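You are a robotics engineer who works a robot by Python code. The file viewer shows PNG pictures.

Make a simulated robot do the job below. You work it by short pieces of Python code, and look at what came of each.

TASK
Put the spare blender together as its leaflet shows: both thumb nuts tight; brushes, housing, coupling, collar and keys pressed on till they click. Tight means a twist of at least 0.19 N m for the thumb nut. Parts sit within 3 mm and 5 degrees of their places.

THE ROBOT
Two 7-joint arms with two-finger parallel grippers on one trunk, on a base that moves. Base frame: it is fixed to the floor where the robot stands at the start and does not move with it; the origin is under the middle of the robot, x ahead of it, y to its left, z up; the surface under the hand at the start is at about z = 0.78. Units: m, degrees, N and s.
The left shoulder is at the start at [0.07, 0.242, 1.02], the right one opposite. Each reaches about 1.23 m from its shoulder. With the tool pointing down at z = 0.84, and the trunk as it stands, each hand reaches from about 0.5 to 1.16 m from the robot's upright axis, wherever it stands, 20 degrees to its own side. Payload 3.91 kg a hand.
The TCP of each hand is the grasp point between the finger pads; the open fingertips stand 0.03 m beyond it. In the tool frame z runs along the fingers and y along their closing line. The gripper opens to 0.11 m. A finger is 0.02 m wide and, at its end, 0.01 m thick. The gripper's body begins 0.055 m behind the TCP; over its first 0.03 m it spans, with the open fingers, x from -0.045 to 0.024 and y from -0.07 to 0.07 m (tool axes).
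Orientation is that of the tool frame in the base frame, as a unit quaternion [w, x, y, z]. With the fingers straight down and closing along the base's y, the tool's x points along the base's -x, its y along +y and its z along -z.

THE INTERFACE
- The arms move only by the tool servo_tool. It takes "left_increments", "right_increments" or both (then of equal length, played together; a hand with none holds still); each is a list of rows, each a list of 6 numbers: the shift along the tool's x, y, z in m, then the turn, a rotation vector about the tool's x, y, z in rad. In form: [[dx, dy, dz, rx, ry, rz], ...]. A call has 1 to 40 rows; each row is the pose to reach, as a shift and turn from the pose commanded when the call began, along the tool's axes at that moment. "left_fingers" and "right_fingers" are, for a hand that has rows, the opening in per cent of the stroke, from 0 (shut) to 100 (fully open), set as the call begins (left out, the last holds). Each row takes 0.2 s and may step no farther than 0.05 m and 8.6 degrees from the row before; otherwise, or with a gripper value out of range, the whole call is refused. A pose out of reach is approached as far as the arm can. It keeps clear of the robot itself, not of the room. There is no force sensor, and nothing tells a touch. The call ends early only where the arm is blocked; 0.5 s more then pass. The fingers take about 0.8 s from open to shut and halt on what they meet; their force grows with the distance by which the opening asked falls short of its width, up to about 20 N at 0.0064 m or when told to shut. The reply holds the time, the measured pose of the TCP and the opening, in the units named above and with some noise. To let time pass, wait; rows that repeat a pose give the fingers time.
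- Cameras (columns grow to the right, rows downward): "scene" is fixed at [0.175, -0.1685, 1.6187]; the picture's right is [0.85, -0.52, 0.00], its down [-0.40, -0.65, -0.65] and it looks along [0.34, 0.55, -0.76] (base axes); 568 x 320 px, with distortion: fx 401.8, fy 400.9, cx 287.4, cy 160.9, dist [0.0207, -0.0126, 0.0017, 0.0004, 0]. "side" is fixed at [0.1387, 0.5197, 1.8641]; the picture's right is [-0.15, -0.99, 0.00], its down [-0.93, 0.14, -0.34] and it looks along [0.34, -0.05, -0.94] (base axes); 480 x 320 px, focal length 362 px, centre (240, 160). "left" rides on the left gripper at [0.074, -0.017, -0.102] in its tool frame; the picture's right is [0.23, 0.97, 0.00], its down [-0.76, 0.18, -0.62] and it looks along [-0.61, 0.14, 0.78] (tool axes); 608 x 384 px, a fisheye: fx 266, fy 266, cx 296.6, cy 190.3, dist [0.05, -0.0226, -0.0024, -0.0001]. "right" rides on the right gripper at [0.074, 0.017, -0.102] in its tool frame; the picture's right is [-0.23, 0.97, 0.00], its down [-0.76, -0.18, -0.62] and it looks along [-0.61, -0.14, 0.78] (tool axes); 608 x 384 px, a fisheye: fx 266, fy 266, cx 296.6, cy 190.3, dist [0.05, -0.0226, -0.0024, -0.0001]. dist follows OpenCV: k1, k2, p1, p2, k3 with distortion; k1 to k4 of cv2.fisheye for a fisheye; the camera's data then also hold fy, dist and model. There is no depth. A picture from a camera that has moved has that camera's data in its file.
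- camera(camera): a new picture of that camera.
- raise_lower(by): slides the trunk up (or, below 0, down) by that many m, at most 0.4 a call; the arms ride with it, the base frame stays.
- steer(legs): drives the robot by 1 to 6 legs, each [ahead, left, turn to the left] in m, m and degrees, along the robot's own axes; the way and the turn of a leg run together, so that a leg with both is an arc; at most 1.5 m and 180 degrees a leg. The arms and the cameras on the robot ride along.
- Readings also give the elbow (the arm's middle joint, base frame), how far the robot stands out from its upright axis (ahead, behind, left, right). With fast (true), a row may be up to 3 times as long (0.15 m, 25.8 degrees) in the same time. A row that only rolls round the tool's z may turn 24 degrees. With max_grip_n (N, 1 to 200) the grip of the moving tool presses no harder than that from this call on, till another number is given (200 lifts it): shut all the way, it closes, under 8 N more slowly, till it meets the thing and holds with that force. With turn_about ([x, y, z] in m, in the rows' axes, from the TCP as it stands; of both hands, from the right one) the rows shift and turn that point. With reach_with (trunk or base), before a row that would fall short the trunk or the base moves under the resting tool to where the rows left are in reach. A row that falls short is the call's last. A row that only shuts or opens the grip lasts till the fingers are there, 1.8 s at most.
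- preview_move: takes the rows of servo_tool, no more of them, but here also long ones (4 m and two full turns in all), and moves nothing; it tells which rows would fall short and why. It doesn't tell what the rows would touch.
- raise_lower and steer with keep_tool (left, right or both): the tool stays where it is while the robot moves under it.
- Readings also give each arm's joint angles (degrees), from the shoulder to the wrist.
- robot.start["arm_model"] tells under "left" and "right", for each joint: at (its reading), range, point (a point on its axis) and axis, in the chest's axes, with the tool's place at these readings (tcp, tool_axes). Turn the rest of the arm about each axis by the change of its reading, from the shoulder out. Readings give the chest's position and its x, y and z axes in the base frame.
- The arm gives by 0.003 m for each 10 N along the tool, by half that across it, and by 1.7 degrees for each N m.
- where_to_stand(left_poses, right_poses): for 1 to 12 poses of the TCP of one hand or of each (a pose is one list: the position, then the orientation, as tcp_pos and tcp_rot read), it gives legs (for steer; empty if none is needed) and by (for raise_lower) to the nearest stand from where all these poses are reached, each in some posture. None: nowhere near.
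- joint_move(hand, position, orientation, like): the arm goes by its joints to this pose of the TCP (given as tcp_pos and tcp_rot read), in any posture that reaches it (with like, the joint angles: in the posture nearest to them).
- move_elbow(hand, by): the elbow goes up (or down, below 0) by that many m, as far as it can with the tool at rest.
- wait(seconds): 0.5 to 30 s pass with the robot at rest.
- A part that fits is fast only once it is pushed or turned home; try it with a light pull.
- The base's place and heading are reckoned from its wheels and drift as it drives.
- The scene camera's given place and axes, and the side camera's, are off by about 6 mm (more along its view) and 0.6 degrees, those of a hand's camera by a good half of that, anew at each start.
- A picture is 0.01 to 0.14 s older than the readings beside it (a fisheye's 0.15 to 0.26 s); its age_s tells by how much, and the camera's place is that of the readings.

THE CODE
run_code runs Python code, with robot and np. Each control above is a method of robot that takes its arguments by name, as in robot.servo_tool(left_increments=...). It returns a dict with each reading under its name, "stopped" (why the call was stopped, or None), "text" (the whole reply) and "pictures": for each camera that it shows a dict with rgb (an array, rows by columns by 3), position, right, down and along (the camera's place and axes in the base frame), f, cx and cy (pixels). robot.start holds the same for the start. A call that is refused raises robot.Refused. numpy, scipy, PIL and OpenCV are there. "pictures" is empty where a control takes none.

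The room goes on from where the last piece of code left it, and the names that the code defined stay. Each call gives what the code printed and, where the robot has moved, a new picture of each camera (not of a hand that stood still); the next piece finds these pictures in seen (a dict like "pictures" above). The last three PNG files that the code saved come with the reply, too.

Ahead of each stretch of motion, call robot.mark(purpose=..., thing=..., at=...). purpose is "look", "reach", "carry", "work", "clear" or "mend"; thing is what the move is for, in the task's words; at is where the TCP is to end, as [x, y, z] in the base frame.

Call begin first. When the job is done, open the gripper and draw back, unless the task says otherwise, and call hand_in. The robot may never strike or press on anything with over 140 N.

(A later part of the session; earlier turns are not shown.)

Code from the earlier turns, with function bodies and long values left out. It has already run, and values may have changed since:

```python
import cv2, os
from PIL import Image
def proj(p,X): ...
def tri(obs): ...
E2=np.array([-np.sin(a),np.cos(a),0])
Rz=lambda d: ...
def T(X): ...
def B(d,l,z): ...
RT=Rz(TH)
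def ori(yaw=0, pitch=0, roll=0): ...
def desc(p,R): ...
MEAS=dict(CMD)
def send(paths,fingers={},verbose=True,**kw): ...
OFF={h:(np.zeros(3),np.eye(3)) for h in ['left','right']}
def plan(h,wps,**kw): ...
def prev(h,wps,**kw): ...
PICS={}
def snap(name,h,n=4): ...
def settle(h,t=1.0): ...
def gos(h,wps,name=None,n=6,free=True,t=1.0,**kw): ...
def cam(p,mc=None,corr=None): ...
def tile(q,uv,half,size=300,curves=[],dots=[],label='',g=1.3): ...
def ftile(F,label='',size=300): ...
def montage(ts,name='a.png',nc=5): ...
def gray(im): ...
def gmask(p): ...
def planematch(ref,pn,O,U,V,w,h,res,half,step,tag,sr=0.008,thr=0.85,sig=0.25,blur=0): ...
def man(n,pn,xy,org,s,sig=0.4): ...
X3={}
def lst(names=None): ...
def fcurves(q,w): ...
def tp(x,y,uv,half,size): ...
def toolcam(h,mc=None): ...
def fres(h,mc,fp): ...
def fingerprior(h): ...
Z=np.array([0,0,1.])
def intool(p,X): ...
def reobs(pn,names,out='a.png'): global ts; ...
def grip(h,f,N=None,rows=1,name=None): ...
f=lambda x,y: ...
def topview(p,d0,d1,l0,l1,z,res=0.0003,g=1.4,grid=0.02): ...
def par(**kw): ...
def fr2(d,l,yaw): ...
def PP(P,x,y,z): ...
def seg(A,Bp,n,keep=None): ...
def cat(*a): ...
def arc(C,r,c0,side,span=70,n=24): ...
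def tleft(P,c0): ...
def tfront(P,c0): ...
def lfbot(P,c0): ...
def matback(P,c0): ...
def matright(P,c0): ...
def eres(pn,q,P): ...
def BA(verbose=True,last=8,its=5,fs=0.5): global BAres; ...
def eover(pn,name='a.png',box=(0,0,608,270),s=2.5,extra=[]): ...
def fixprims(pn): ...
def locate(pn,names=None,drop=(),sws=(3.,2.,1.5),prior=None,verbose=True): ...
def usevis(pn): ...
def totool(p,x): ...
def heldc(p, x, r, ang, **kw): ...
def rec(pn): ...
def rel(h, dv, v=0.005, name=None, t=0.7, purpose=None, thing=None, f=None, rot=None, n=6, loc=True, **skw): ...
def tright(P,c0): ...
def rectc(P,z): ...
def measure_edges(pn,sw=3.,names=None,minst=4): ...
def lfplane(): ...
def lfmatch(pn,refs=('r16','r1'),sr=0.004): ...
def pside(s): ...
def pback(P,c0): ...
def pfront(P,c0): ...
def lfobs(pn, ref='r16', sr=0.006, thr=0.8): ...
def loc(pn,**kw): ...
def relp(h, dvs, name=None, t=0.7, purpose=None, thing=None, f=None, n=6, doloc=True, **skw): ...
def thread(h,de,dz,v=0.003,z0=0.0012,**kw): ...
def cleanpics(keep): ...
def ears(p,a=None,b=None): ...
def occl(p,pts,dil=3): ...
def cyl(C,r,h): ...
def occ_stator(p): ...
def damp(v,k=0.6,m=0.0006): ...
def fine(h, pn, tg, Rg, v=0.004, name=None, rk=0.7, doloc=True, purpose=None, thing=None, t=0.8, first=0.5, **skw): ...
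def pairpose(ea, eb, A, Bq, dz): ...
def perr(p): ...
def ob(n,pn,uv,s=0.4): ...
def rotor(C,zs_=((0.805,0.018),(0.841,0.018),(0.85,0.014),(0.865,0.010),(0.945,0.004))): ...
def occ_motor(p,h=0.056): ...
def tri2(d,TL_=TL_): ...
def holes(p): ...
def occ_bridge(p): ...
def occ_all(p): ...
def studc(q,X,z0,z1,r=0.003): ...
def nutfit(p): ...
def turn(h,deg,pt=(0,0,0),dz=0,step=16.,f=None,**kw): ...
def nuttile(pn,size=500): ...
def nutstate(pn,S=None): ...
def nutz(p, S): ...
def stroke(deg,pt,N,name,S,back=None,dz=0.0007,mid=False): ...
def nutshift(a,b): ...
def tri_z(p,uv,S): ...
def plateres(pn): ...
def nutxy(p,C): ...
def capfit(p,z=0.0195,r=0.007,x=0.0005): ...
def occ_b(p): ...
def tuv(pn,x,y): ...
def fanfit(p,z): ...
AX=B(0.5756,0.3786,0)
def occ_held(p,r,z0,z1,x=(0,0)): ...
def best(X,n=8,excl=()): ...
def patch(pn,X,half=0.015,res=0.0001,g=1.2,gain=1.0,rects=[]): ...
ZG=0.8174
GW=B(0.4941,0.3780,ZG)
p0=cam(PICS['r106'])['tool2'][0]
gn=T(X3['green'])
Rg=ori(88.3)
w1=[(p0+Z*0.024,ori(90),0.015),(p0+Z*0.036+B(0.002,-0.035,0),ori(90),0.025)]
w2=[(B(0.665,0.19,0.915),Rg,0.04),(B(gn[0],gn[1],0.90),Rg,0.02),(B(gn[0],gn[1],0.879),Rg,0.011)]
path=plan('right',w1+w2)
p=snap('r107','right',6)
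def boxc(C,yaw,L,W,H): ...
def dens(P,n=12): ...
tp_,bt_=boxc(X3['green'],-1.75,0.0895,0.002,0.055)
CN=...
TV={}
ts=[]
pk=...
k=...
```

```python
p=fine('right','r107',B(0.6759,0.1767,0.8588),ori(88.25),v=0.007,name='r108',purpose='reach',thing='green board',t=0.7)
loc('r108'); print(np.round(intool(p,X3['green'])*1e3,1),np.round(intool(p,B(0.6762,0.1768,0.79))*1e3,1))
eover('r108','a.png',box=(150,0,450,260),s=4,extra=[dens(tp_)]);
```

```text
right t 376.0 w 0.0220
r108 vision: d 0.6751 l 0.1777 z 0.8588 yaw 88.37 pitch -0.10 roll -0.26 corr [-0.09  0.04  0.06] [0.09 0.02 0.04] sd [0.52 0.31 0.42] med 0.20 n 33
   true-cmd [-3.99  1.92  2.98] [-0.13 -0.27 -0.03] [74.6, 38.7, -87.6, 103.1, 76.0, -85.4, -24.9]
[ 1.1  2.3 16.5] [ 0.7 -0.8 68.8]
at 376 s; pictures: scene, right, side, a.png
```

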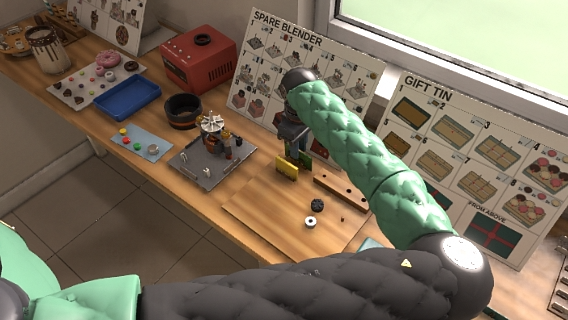

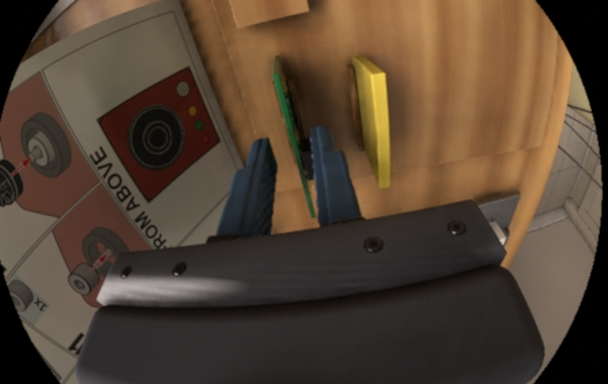

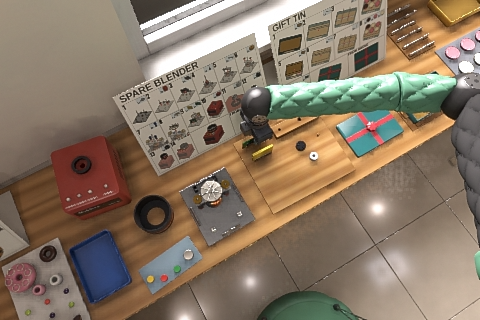

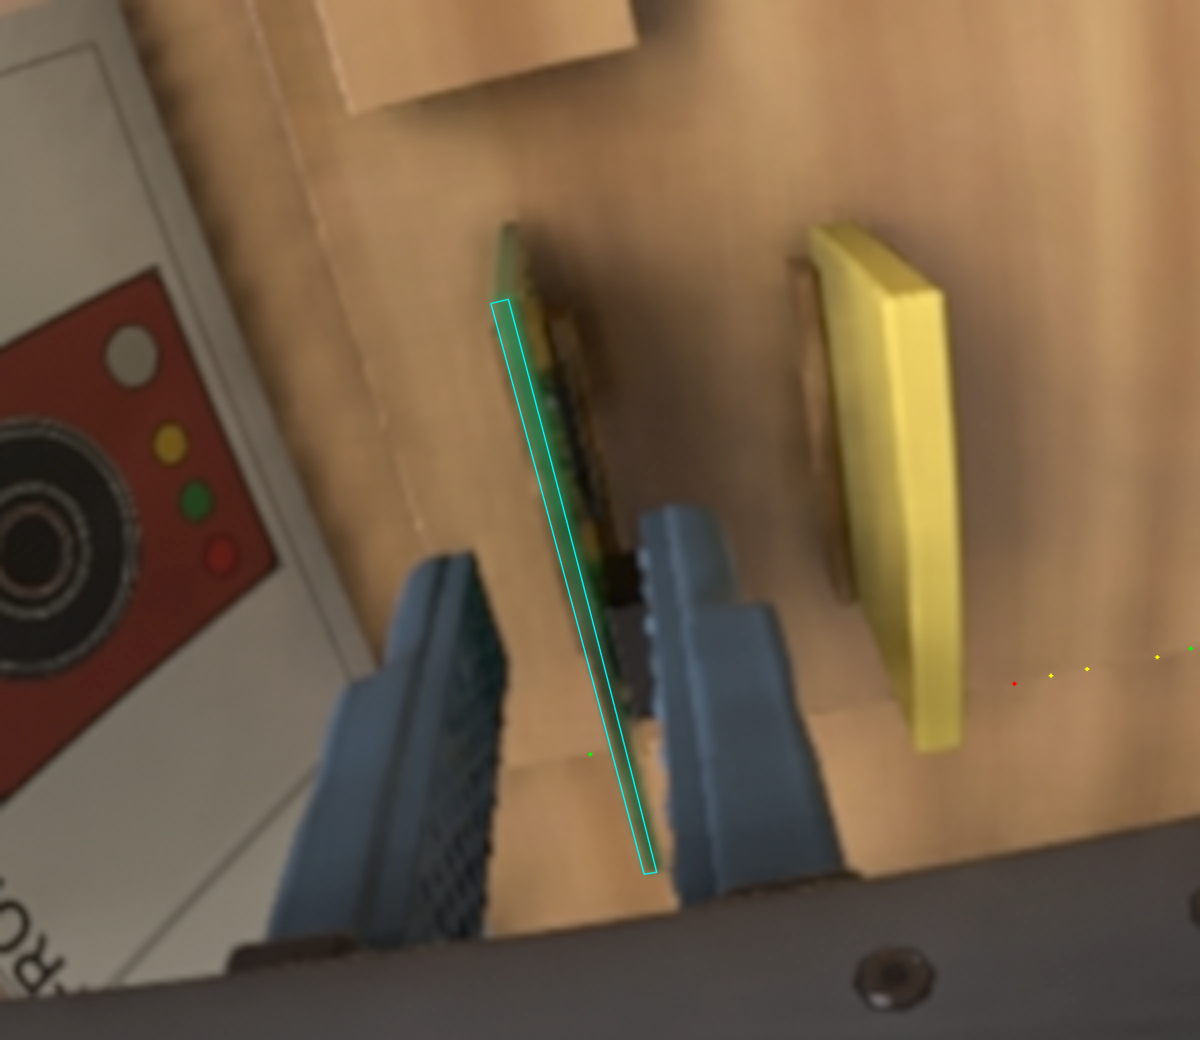

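```python
robot.mark(purpose='reach',thing='green board',at=[round(float(x),4) for x in MEAS['right'][0]])
grip('right',0,20,name='r109')
p=relp('right',[(0.0004,0,0.003),(0.0004,0,0.009),(0.0004,0,0.017),(0.0004,0,0.026)],name='r110',doloc=False,purpose='carry',thing='green board',t=0.6)
def heldbox(p,x0,zt,L,H,W,y0=0,ang=0):
    P=[]
    for sy in (1,-1):
        c=[(x0+sx*L/2,y0+sy*W/2,z) for sx,z in((1,zt),(1,zt+H),(-1,zt+H),(-1,zt),(1,zt))]
        P.append(dens(np.array([totool(p,x) for x in c])))
    return P
ims=[eover(pn,None,box=(220,30,380,240),s=5,extra=heldbox(PICS[pn],0.0009,0.0167,0.0895,0.055,0.0022)) for pn in ('r109','r110')]
ims.append(eover('r110',None,box=(220,30,380,240),s=5))
Image.fromarray(np.hstack(ims)).save('a.png')
```

```text
right t 377.3 w 0.0020 d 0.6755 l 0.1779 z 0.8585 yaw 88.33 pitch -0.25 roll -0.25
right t 379.1 d 0.6770 l 0.1779 z 0.8851 yaw 88.37 pitch -0.25 roll -0.22 w 0.0020 off [-2.5  2.1  3.3]
at 379 s; pictures: scene, right, side
```

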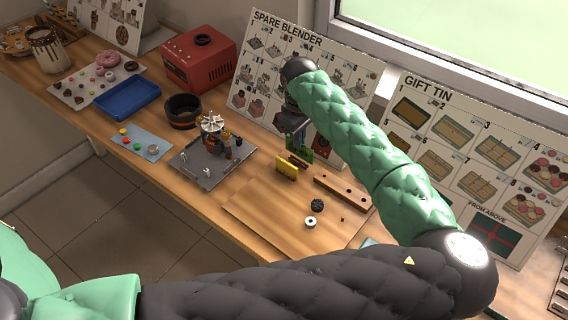

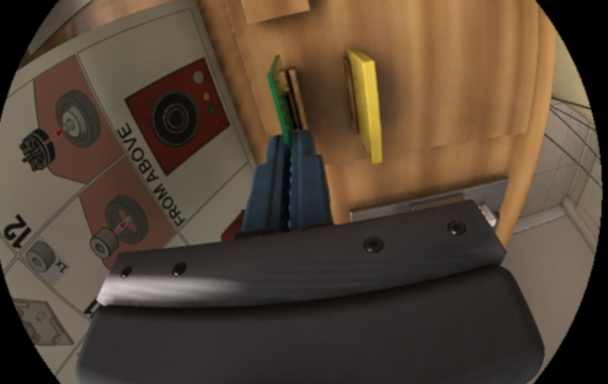

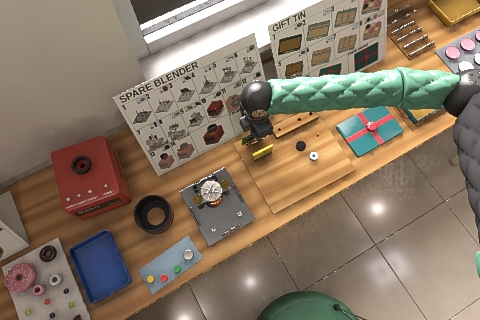

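```python
ims=[eover(pn,None,box=(245,40,325,160),s=7,extra=heldbox(PICS[pn],0.0009,0.0167,0.0895,0.055,0.0025)) for pn in ('r109','r110')]
ims.append(eover('r110',None,box=(245,40,325,160),s=7))
Image.fromarray(np.hstack(ims)).save('b.png')
```

```text
at 379 s; pictures: b.png
```

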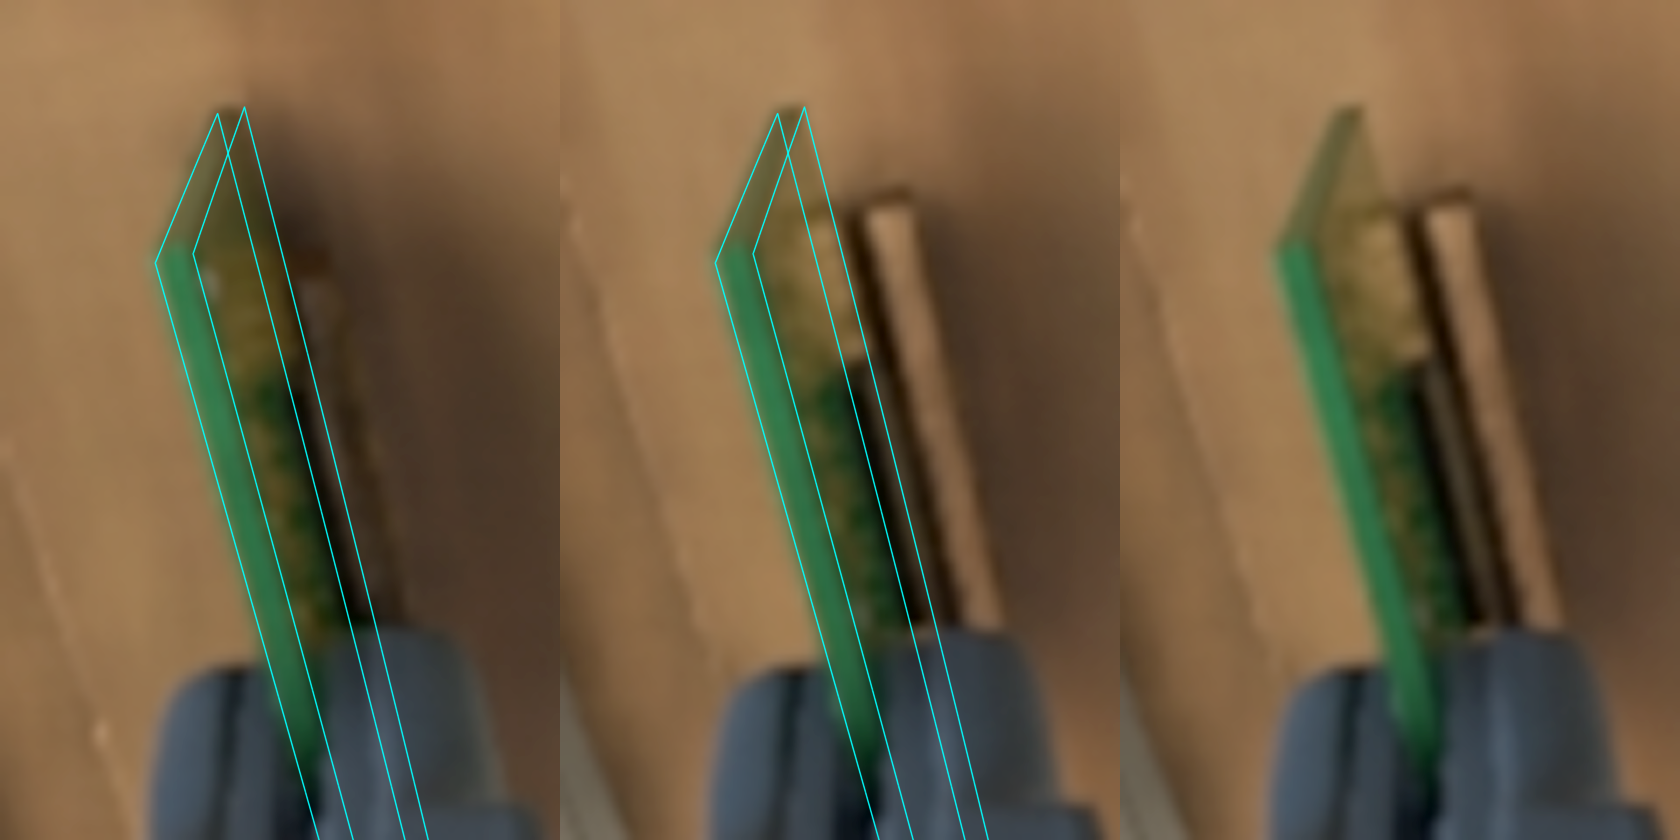

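```python
def prof(p,P0,P1,n=61):
    q=cam(p); X=np.linspace(totool(p,P0),totool(p,P1),n); uv=proj(q,X).astype(np.float32)
    return cv2.remap(p['rgb'].astype(np.float32),uv[None,:,0],uv[None,:,1],cv2.INTER_CUBIC)[0]
def stepx(p,P0,P1,w=(1,1,1),n=61):
    v=prof(p,P0,P1,n)@np.array(w,float); g_=np.abs(np.gradient(v)); k=g_.argmax(); sl=slice(max(0,k-6),k+7); ww=np.clip(g_[sl]-0.5*g_[k],0,None)
    u=(np.arange(n)[sl]*ww).sum()/ww.sum()/(n-1); return np.array(P0)+(np.array(P1)-P0)*u
for pn in ('r109','r110'):
    print(pn,np.round(stepx(PICS[pn],[0.043,0,0.0717],[0.050,0,0.0717])*1e3,2),np.round(stepx(PICS[pn],[0.043,0,0.0167],[0.050,0,0.0167],(1,-1,0))*1e3,2))
Rg=ori(90); OFF['right']=(B(-0.0036,0.0012,0.0020),OFF['right'][1])
SB=np.array([0.0012,0,0.0717]); c=T(GW-Rg@np.r_[SB[:2],0])
wps=[(B(0.672,0.18,0.926),ori(88.5),0.025),(B(0.53,0.23,0.93),Rg),(B(0.495,0.31,0.92),Rg),(B(c[0],c[1]-0.002,0.912),Rg,0.025),(B(c[0],c[1],ZG+SB[2]+0.006),Rg,0.008)]
tx=prev('right',wps); print(tx)
def occ_fan(p): occl(p,cyl(AX+Z*0.893,0.030,0.012))
if 'every row' in tx:
    p=gos('right',wps,'r111',purpose='carry',thing='green board',t=0.8)
    occ_all(p); occ_fan(p); occl(p,np.concatenate(heldbox(p,0.0012,0.0167,0.091,0.056,0.012))); loc('r111')
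    print('slot',np.round(intool(p,GW)*1e3,2),np.round(intool(p,GW-E2*0.0457)*1e3,2),np.round(intool(p,GW+E2*0.0457)*1e3,2))
    eover('r111','a.png',box=(150,0,450,260),s=4)
```

```text
r109 [46.05  0.   71.7 ] [46.46  0.   16.7 ]
r110 [46.06  0.   71.7 ] [46.43  0.   16.7 ]
every row is in reach
right t 383.1 d 0.4954 l 0.3789 z 0.8966 yaw 89.97 pitch 0.09 roll 0.11 w 0.0020 | err mm [ 1.32 -0.31  1.48] deg [ 0.09  0.11 -0.03] off [-2.3  0.9  3.5] q [ 75  23 -89 118  75 -92   3]
r111 vision: d 0.4947 l 0.3785 z 0.8952 yaw 90.05 pitch 0.08 roll 0.20 corr [-0.67 -0.43 -1.4 ] [-0.01  0.08  0.08] sd [0.18 0.22 0.29] med 0.09 n 89
   true-cmd [-2.95  0.46  2.08] [ 0.09 -0.12 -0.15] [74.8, 23.4, -89.2, 118.1, 75.1, -91.6, 3.1]
slot [ 0.57  0.39 77.79] [46.27  0.43 77.72] [-45.13   0.34  77.85]
at 383 s; pictures: scene, right, side, a.png
```

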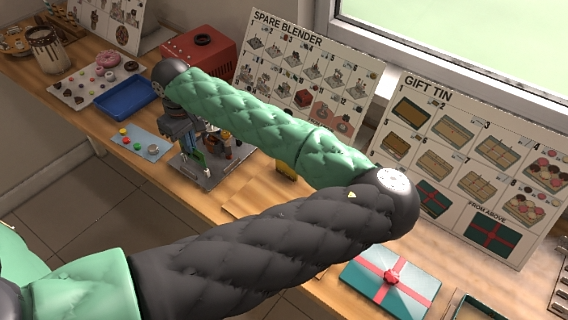

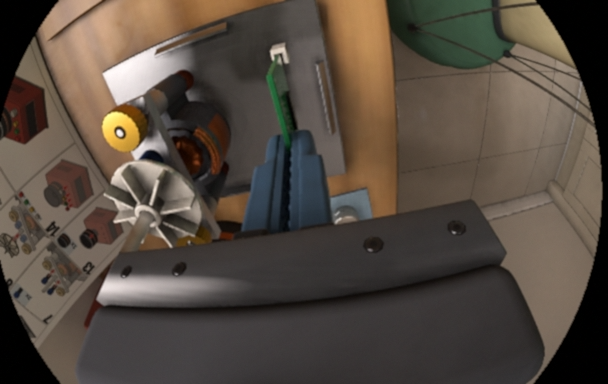

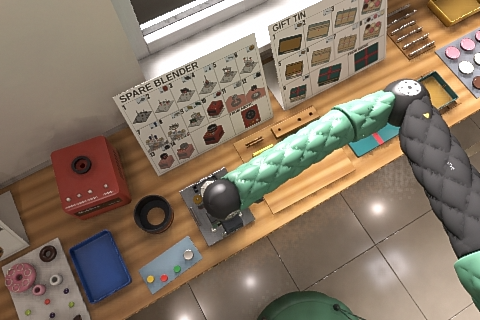

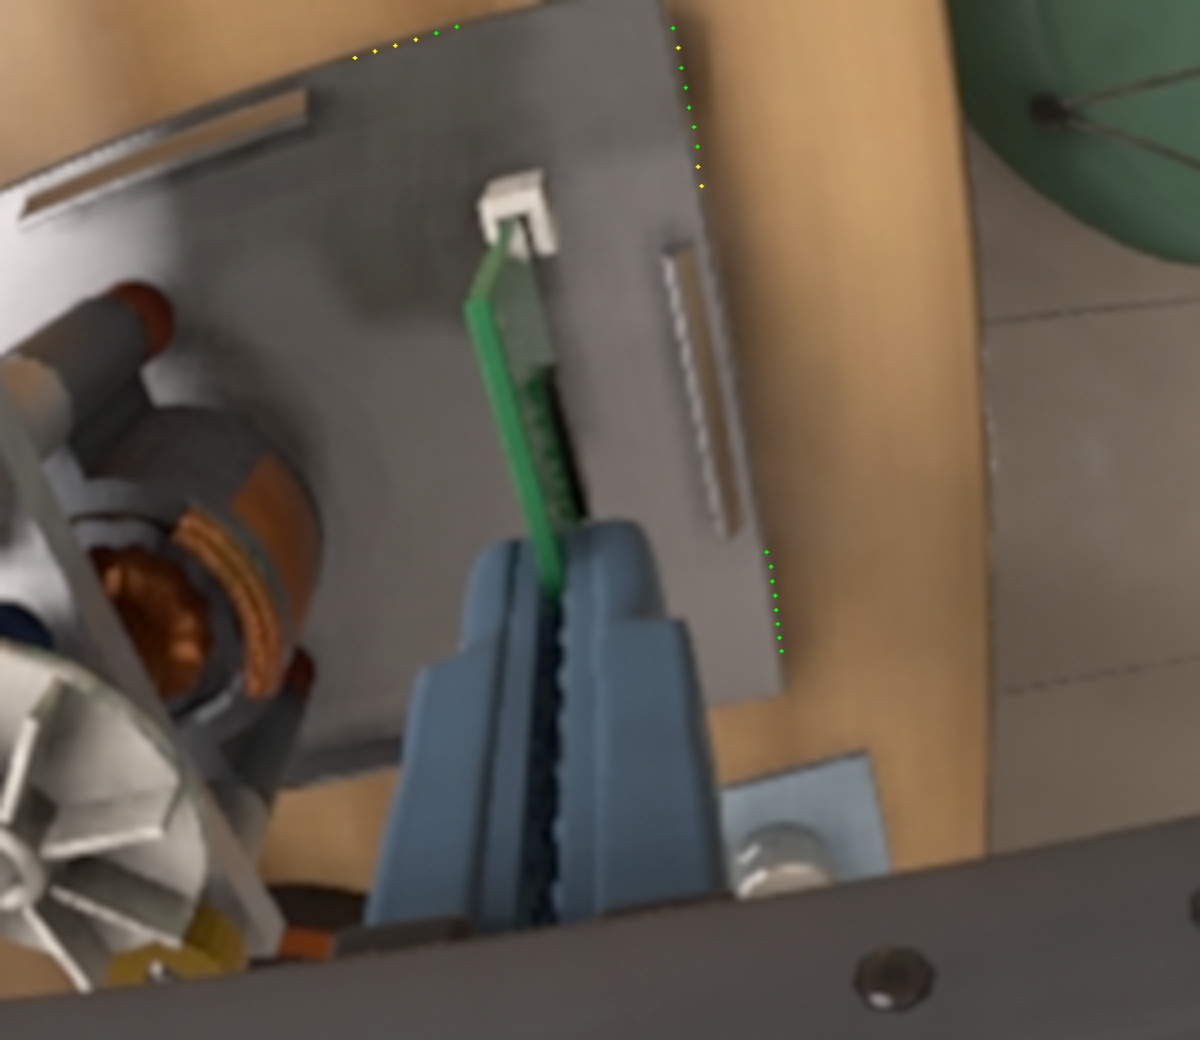

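```python
p=PICS['r111']; zt=0.0777
for y in (0.001,0.0018):
    print('inner',np.round(stepx(p,[0.0445,y,zt],[0.0482,y,zt])*1e3,2))
print('sides',np.round(stepx(p,[0.043,0.003,zt],[0.043,0.008,zt])*1e3,2),np.round(stepx(p,[0.043,-0.003,zt],[0.043,-0.008,zt])*1e3,2))
hb=heldbox(p,0.0011,0.0167,0.09,0.055,0.0025); t,R=cam(p)['tool2']
foot=[tuple(T(totool(p,[x,y,zt]))[:2]) for x,y in ((0.0461,0.00125),(0.0461,-0.00125),(0.03,-0.00125),(0.03,0.00125))]
montage([patch('r111',B(0.4941,0.3337,ZG),res=0.00005,half=0.012,rects=[foot]),patch('r27',B(0.4941,0.3337,ZG),res=0.00005,half=0.012,rects=[foot])],'a.png')
```

```text
inner [45.92  1.   77.7 ]
inner [45.8  1.8 77.7]
sides [43.    5.11 77.7 ] [43.   -5.36 77.7 ]
at 383 s; pictures: a.png
```

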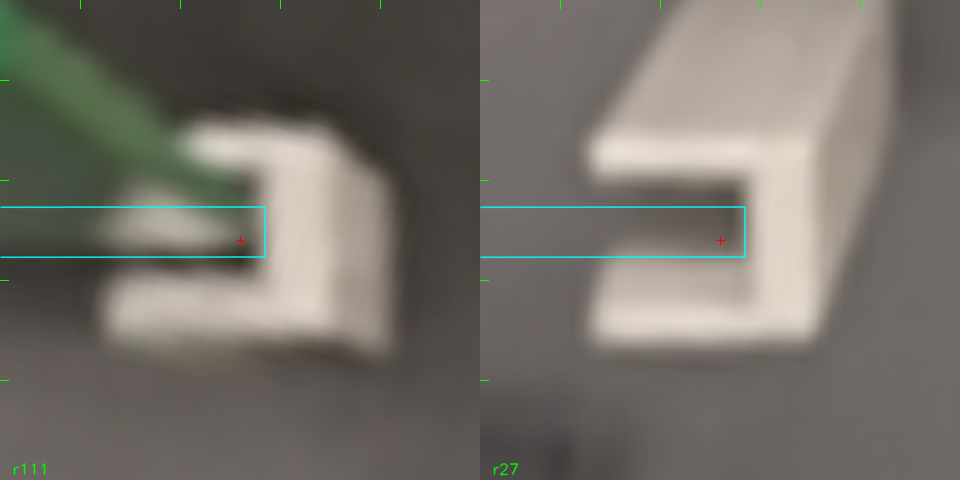

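```python
def occ_board(p): occ_all(p); occ_fan(p); occl(p,np.concatenate(heldbox(p,0.0012,0.0167,0.091,0.056,0.012)))
p=relp('right',[(0,0.0006,-z) for z in (0.0015,0.003,0.004)],name='r112',doloc=False,purpose='carry',thing='green board',t=0.7)
occ_board(p); loc('r112'); zt=intool(p,GW-E2*0.0457)[2]
print('slot',np.round(intool(p,GW)*1e3,2),np.round(intool(p,GW-E2*0.0457)*1e3,2),np.round(intool(p,GW+E2*0.0457)*1e3,2))
print('sides',np.round(stepx(p,[0.043,0.003,zt],[0.043,0.008,zt])*1e3,2),np.round(stepx(p,[0.043,-0.003,zt],[0.043,-0.008,zt])*1e3,2))
foot=[tuple(T(totool(p,[x,y,zt]))[:2]) for x,y in ((0.0461,0.00125),(0.0461,-0.00125),(0.03,-0.00125),(0.03,0.00125))]
montage([patch('r112',B(0.4941,0.3337,ZG),res=0.00005,half=0.012,rects=[foot]),patch('r112',B(0.4941,0.3337,ZG),res=0.00005,half=0.012)],'a.png')
```

```text
right t 384.6 d 0.4934 l 0.3775 z 0.8910 yaw 90.06 pitch 0.17 roll 0.25 w 0.0020 off [-4.3 -1.1  1.9]
r112 vision: d 0.4939 l 0.3782 z 0.8905 yaw 90.13 pitch 0.21 roll 0.18 corr [ 0.55  0.72 -0.56] [ 0.03 -0.07  0.06] sd [0.17 0.21 0.29] med 0.12 n 85
   true-cmd [-3.79 -0.41  1.39] [ 0.22 -0.14 -0.07] [74.5, 23.4, -89.4, 118.0, 74.6, -91.4, 3.1]
slot [ 0.45 -0.41 73.09] [46.15 -0.31 72.92] [-45.25  -0.52  73.25]
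sides [43.    4.14 72.92] [43.   -5.87 72.92]
at 385 s; pictures: scene, right, side, a.png
```

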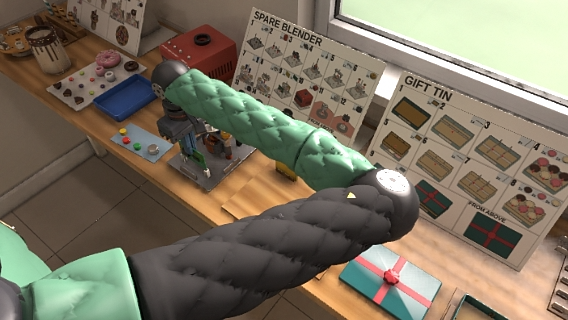

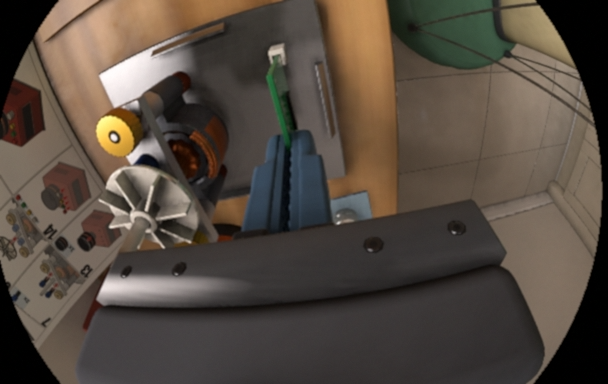

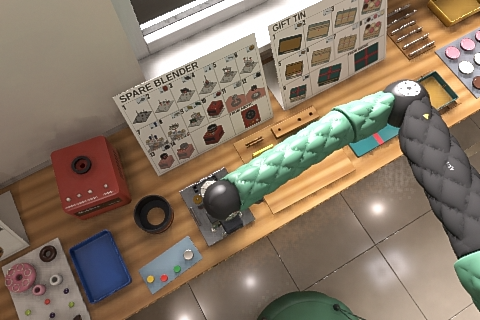

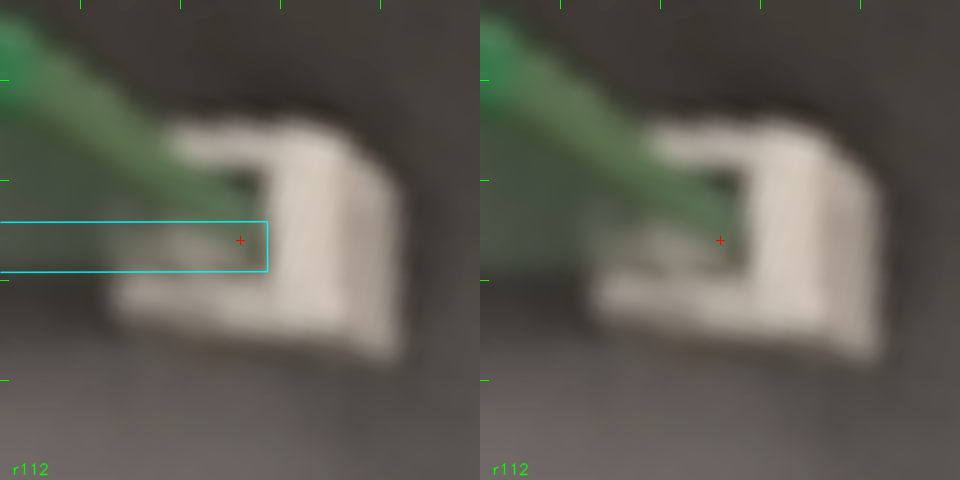

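```python
p=relp('right',[(0.0005,0.0006,-z) for z in (0.0003,0.0015,0.0035,0.0055)],name='r113',doloc=False,purpose='carry',thing='green board',t=0.6)
occ_board(p); loc('r113'); zt=intool(p,GW-E2*0.0457)[2]
print('slot',np.round(intool(p,GW)*1e3,2),np.round(intool(p,GW-E2*0.0457)*1e3,2),np.round(intool(p,GW+E2*0.0457)*1e3,2))
print('top end',np.round(stepx(p,[0.043,0,0.0167],[0.050,0,0.0167],(1,-1,0))*1e3,2))
ims=[eover(pn,None,box=(255,30,305,100),s=10) for pn in ('r112','r113')]
Image.fromarray(np.hstack(ims)).save('a.png')
```

```text
right t 386.4 d 0.4948 l 0.3799 z 0.8856 yaw 89.97 pitch 0.02 roll 0.34 w 0.0020 off [-3.4  0.7  2. ]
r113 vision: d 0.4953 l 0.3802 z 0.8846 yaw 90.07 pitch 0.06 roll 0.31 corr [ 0.46  0.24 -0.99] [ 0.04 -0.03  0.1 ] sd [0.17 0.21 0.29] med 0.12 n 79
   true-cmd [-2.93  0.97  1.04] [ 0.08 -0.01 -0.13] [74.2, 23.2, -89.7, 117.5, 74.3, -91.2, 2.9]
slot [ 2.24  0.81 67.25] [47.94  0.87 67.19] [-43.46   0.76  67.3 ]
top end [46.5  0.  16.7]
at 386 s; pictures: scene, right, side, a.png
```

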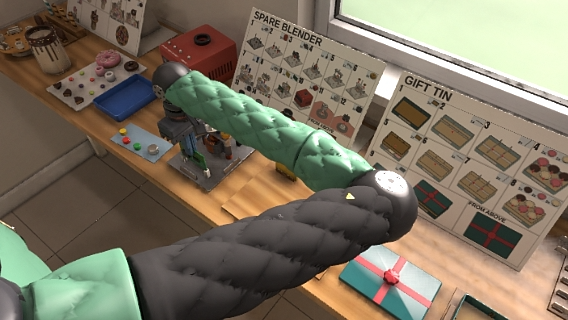

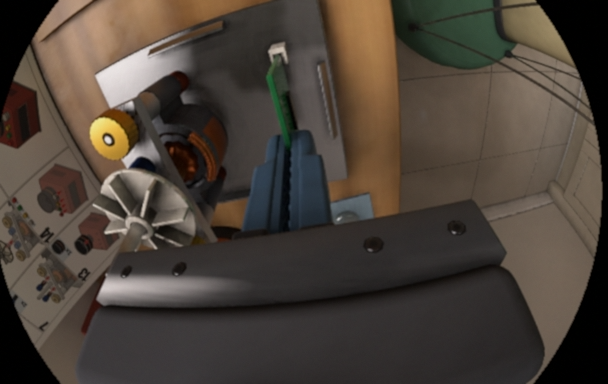

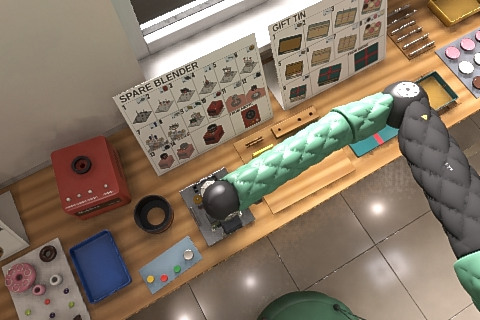

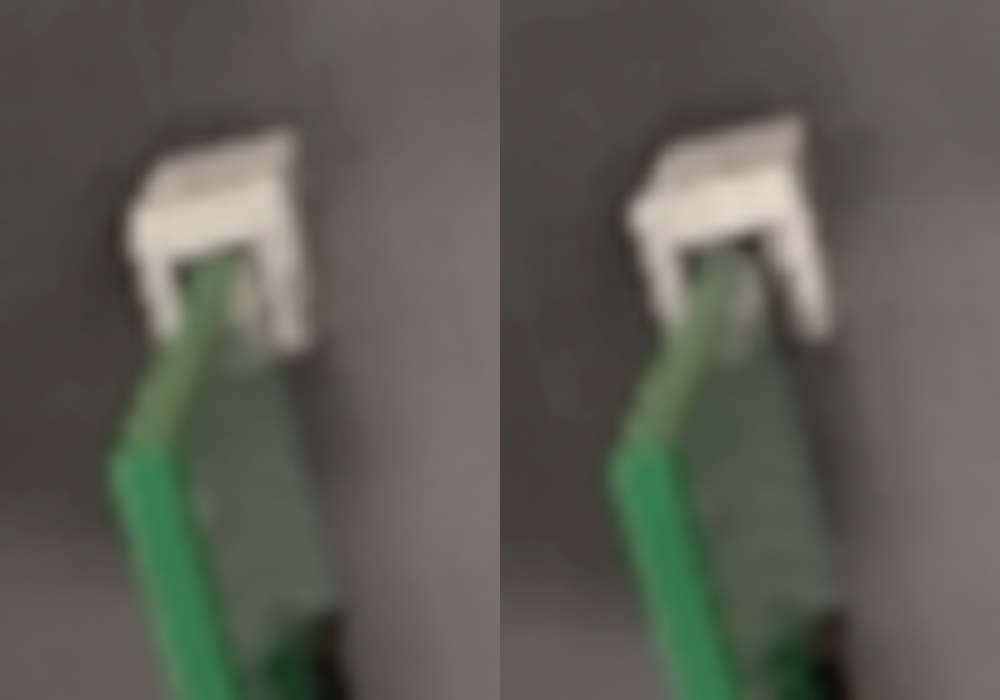

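```python
p=relp('right',[(-0.0003,-0.0005,-z) for z in (0.002,0.006,0.011,0.0155,0.0185,0.0205,0.0215)],name='r114',doloc=False,purpose='carry',thing='green board',t=0.6)
occ_board(p); loc('r114')
print('slot',np.round(intool(p,GW)*1e3,2),'plate',np.round(intool(p,GW-Z*0.0241)*1e3,2))
print('top end',np.round(stepx(p,[0.043,0,0.0167],[0.050,0,0.0167],(1,-1,0))*1e3,2))
ims=[eover(pn,None,box=(255,30,305,100),s=10) for pn in ('r113','r114')]
Image.fromarray(np.hstack(ims)).save('a.png')
```

```text
right t 388.9 d 0.4958 l 0.3784 z 0.8642 yaw 89.99 pitch 0.10 roll 0.16 w 0.0020 off [-2.1 -0.3  2.1]
r114 vision: d 0.4949 l 0.3790 z 0.8632 yaw 90.10 pitch 0.12 roll 0.17 corr [-0.82  0.58 -0.94] [0.01 0.01 0.11] sd [0.14 0.17 0.28] med 0.16 n 66
   true-cmd [-2.95  0.31  1.15] [ 0.13 -0.15 -0.1 ] [72.9, 23.3, -90.7, 116.9, 72.5, -90.2, 2.4]
slot [ 1.1   0.71 45.85] plate [ 1.15  0.64 69.95]
top end [46.44  0.   16.7 ]
at 389 s; pictures: scene, right, side, a.png
```

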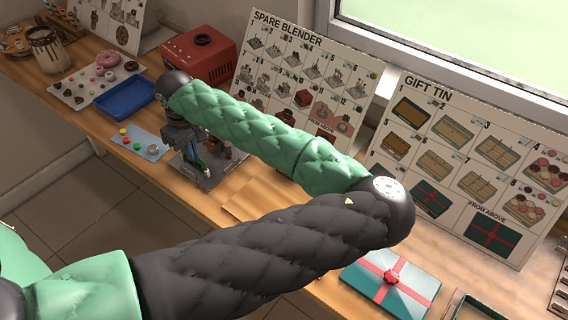

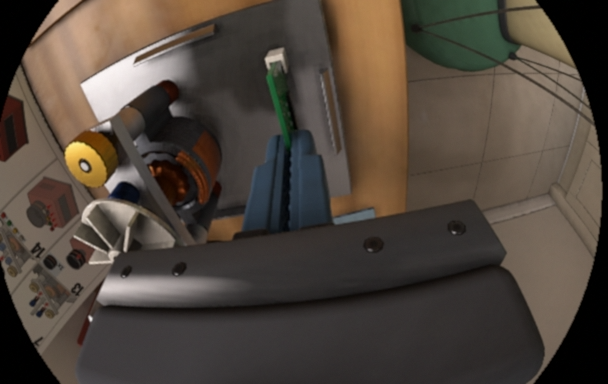

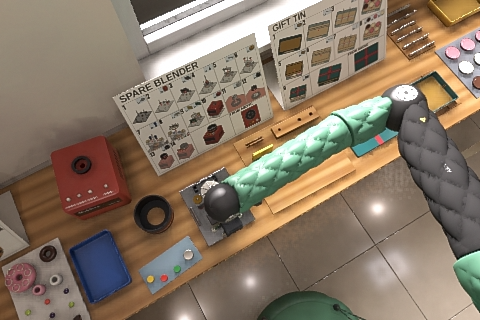

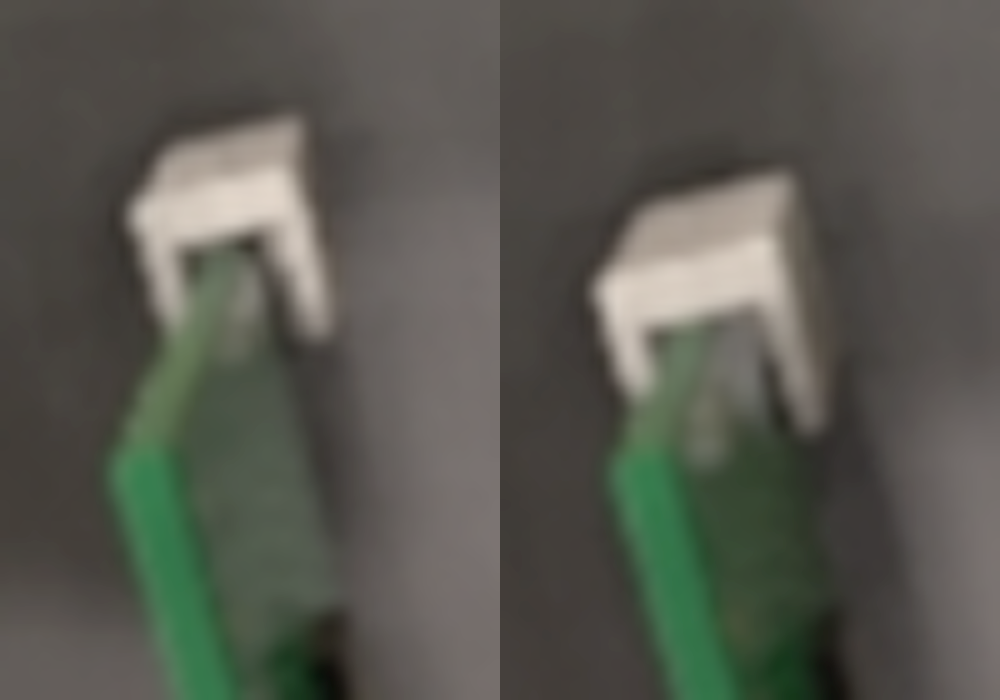

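```python
robot.mark(purpose='clear',thing='green board',at=[round(float(x),4) for x in MEAS['right'][0]])
grip('right',14)
p0=cam(PICS['r114'])['tool2'][0]; X3['yellow']=B(0.6263,0.178,0.8367); Rg=ori(178.2,10); YG=X3['yellow']-Z*0.009-Rg[:,2]*0.021
OFF['right']=(B(-0.0036,0.001,0.0022),OFF['right'][1])
w1=[(p0+Z*0.02,ori(90),0.015),(p0+Z*0.042+B(0,-0.02,0),ori(92),0.025),(B(0.51,0.28,0.925),ori(120,3))]
w2=[(B(0.60,0.19,0.925),ori(170,9)),(YG+Z*0.05,Rg,0.025),(YG+Z*0.027,Rg,0.011)]
path=plan('right',w1+w2,w=8.0); k=next(i for i,(x,_) in enumerate(path) if T(x)[1]<0.28)+1
tx=prev('right',w1+w2,w=8.0); print(len(path),k,tx)
if 'every row' in tx:
    robot.mark(purpose='clear',thing='green board',at=[round(float(x),4) for x in path[k-1][0]])
    send({'right':path[:k]},{},verbose=False)
    robot.mark(purpose='reach',thing='yellow pad',at=[round(float(x),4) for x in w2[-1][0]])
    send({'right':path[k:]},{'right':75},verbose=False); settle('right',0.8)
    p=snap('r115','right',6); print(desc(*MEAS['right']))
    loc('r115'); print(np.round(intool(p,X3['yellow'])*1e3,1))
    tp_,bt_=boxc(X3['yellow'],-1.8,0.0696,0.0078,0.0495)
    eover('r115','a.png',box=(150,20,450,240),s=4,extra=[dens(tp_),dens(bt_)]);
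```

```text
right t 390.0 w 0.0160 d 0.4956 l 0.3797 z 0.8642 yaw 89.99 pitch -0.08 roll 0.33
18 7 every row is in reach
d 0.6298 l 0.1771 z 0.8760 yaw 178.23 pitch 10.13 roll 0.52
r115 vision: d 0.6302 l 0.1768 z 0.8763 yaw 178.28 pitch 10.08 roll 0.42 corr [ 0.45 -0.35  0.32] [ 0.1  -0.05  0.03] sd [0.2  0.18 0.14] med 0.32 n 174
   true-cmd [-3.33 -0.11  3.09] [-0.31 -0.11 -0.08] [77.6, 39.6, -90.2, 105.3, 87.4, -88.9, -113.7]
[ 3.  -1.4 39.6]
at 395 s; pictures: scene, right, side, a.png
```

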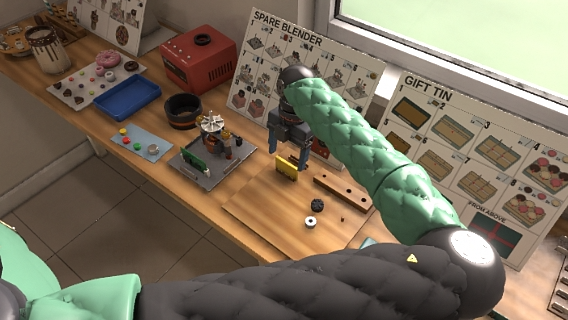

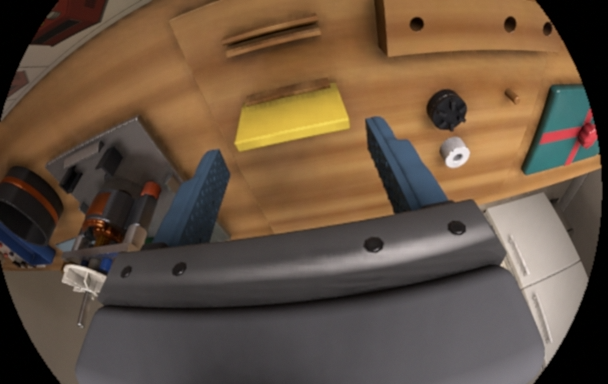

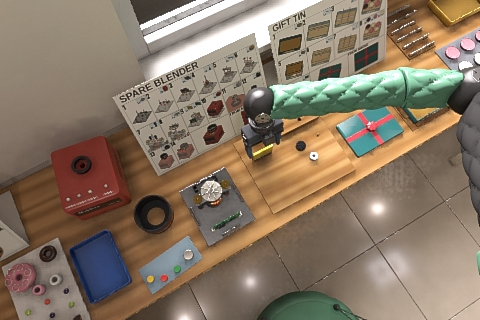

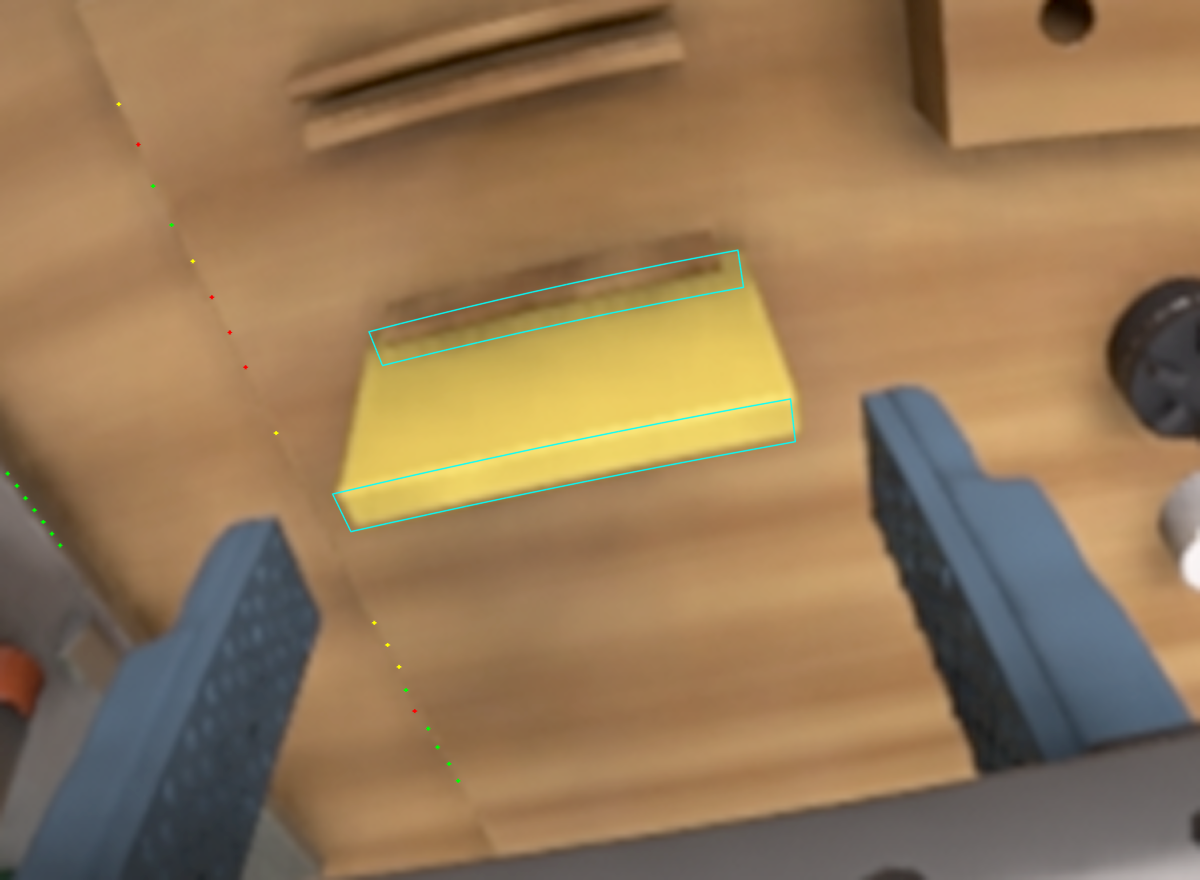

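```python
p=fine('right','r115',YG+B(0,-0.0007,0),Rg,v=0.008,name='r116',purpose='reach',thing='yellow pad',t=0.7)
loc('r116'); print(np.round(intool(p,X3['yellow'])*1e3,1))
def yends(p,C,z=0.006):
    # ends of the pad's rear face, a little under its top edge, in tool axes
    t,R=cam(p)['tool2']; c=intool(p,C); up=R.T@Z; bk=np.cross(up,[0,1,0]); bk=bk*np.sign(bk[0])/np.linalg.norm(bk)
    o=c-up*z+bk*0.0039; o[1]=0
    return [stepx(p,o+[0,s*0.031,0],o+[0,s*0.039,0],(1,1,-2))[1]*1e3 for s in(1,-1)]
print(np.round(yends(p,X3['yellow']),2),np.round(yends(p,X3['yellow'],0.035),2))
eover('r116','a.png',box=(150,20,450,240),s=4,extra=[dens(tp_),dens(bt_)]);
```

```text
right t 397.2 w 0.0824
r116 vision: d 0.6313 l 0.1780 z 0.8481 yaw 178.45 pitch 9.97 roll -0.17 corr [ 1.18  0.17 -0.08] [ 0.05 -0.14  0.1 ] sd [0.16 0.17 0.13] med 0.26 n 160
   true-cmd [-2.05  0.9   2.85] [-0.02 -0.17  0.1 ] [76.2, 39.2, -91.3, 104.2, 86.1, -86.6, -114.5]
[-3.   0.2 12.1]
[ 35.61 -33.84] [ 35.77 -33.98]
at 397 s; pictures: scene, right, side, a.png
```

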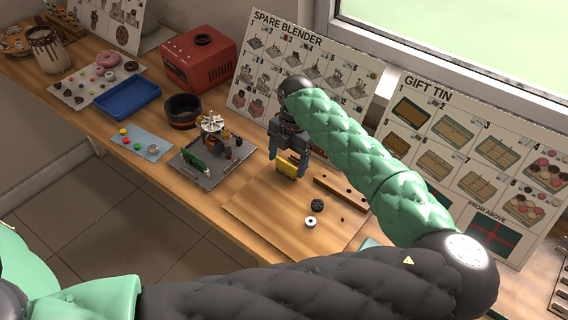

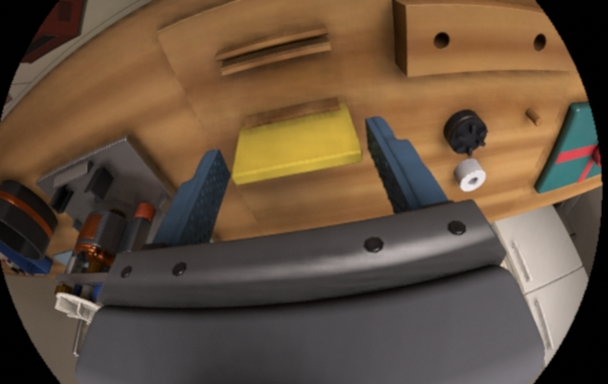

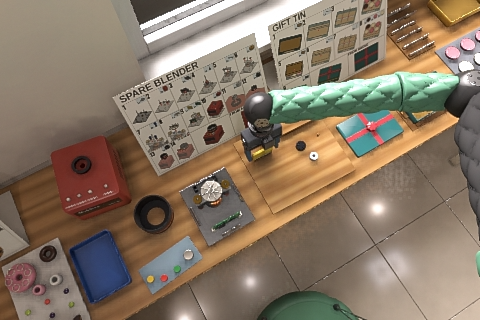

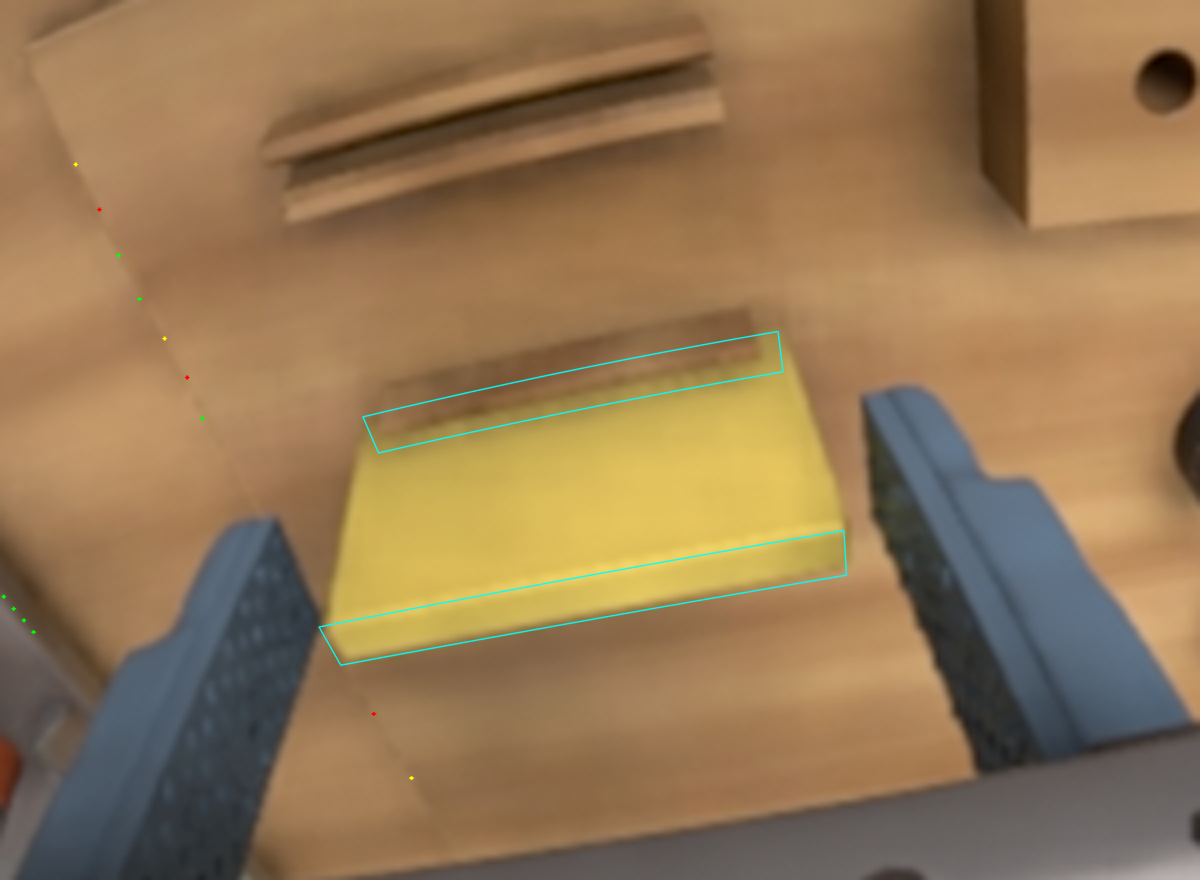

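```python
robot.mark(purpose='reach',thing='yellow pad',at=[round(float(x),4) for x in MEAS['right'][0]])
grip('right',0,16,name='r117')
p=relp('right',[(-0.0004,0,0.003),(-0.0004,0,0.009),(-0.0004,0,0.017),(-0.0004,0,0.026)],name='r118',doloc=False,purpose='carry',thing='yellow pad',t=0.6)
p0=PICS['r116']; YT=np.array([intool(p0,x) for x in tp_]); YB=np.array([intool(p0,x) for x in bt_]); YT[:,1]-=0.0002; YB[:,1]-=0.0002
ex=lambda p:[dens(np.array([totool(p,x) for x in P])) for P in (YT,YB)]
eover('r118','a.png',box=(220,85,380,200),s=8,extra=ex(p));
```

```text
right t 398.7 w 0.0694 d 0.6301 l 0.1780 z 0.8485 yaw 178.35 pitch 10.29 roll -0.01
right t 400.7 d 0.6292 l 0.1773 z 0.8750 yaw 178.20 pitch 10.25 roll 0.10 w 0.0694 off [-3.8  0.1  3.7]
at 401 s; pictures: scene, right, side, a.png
```

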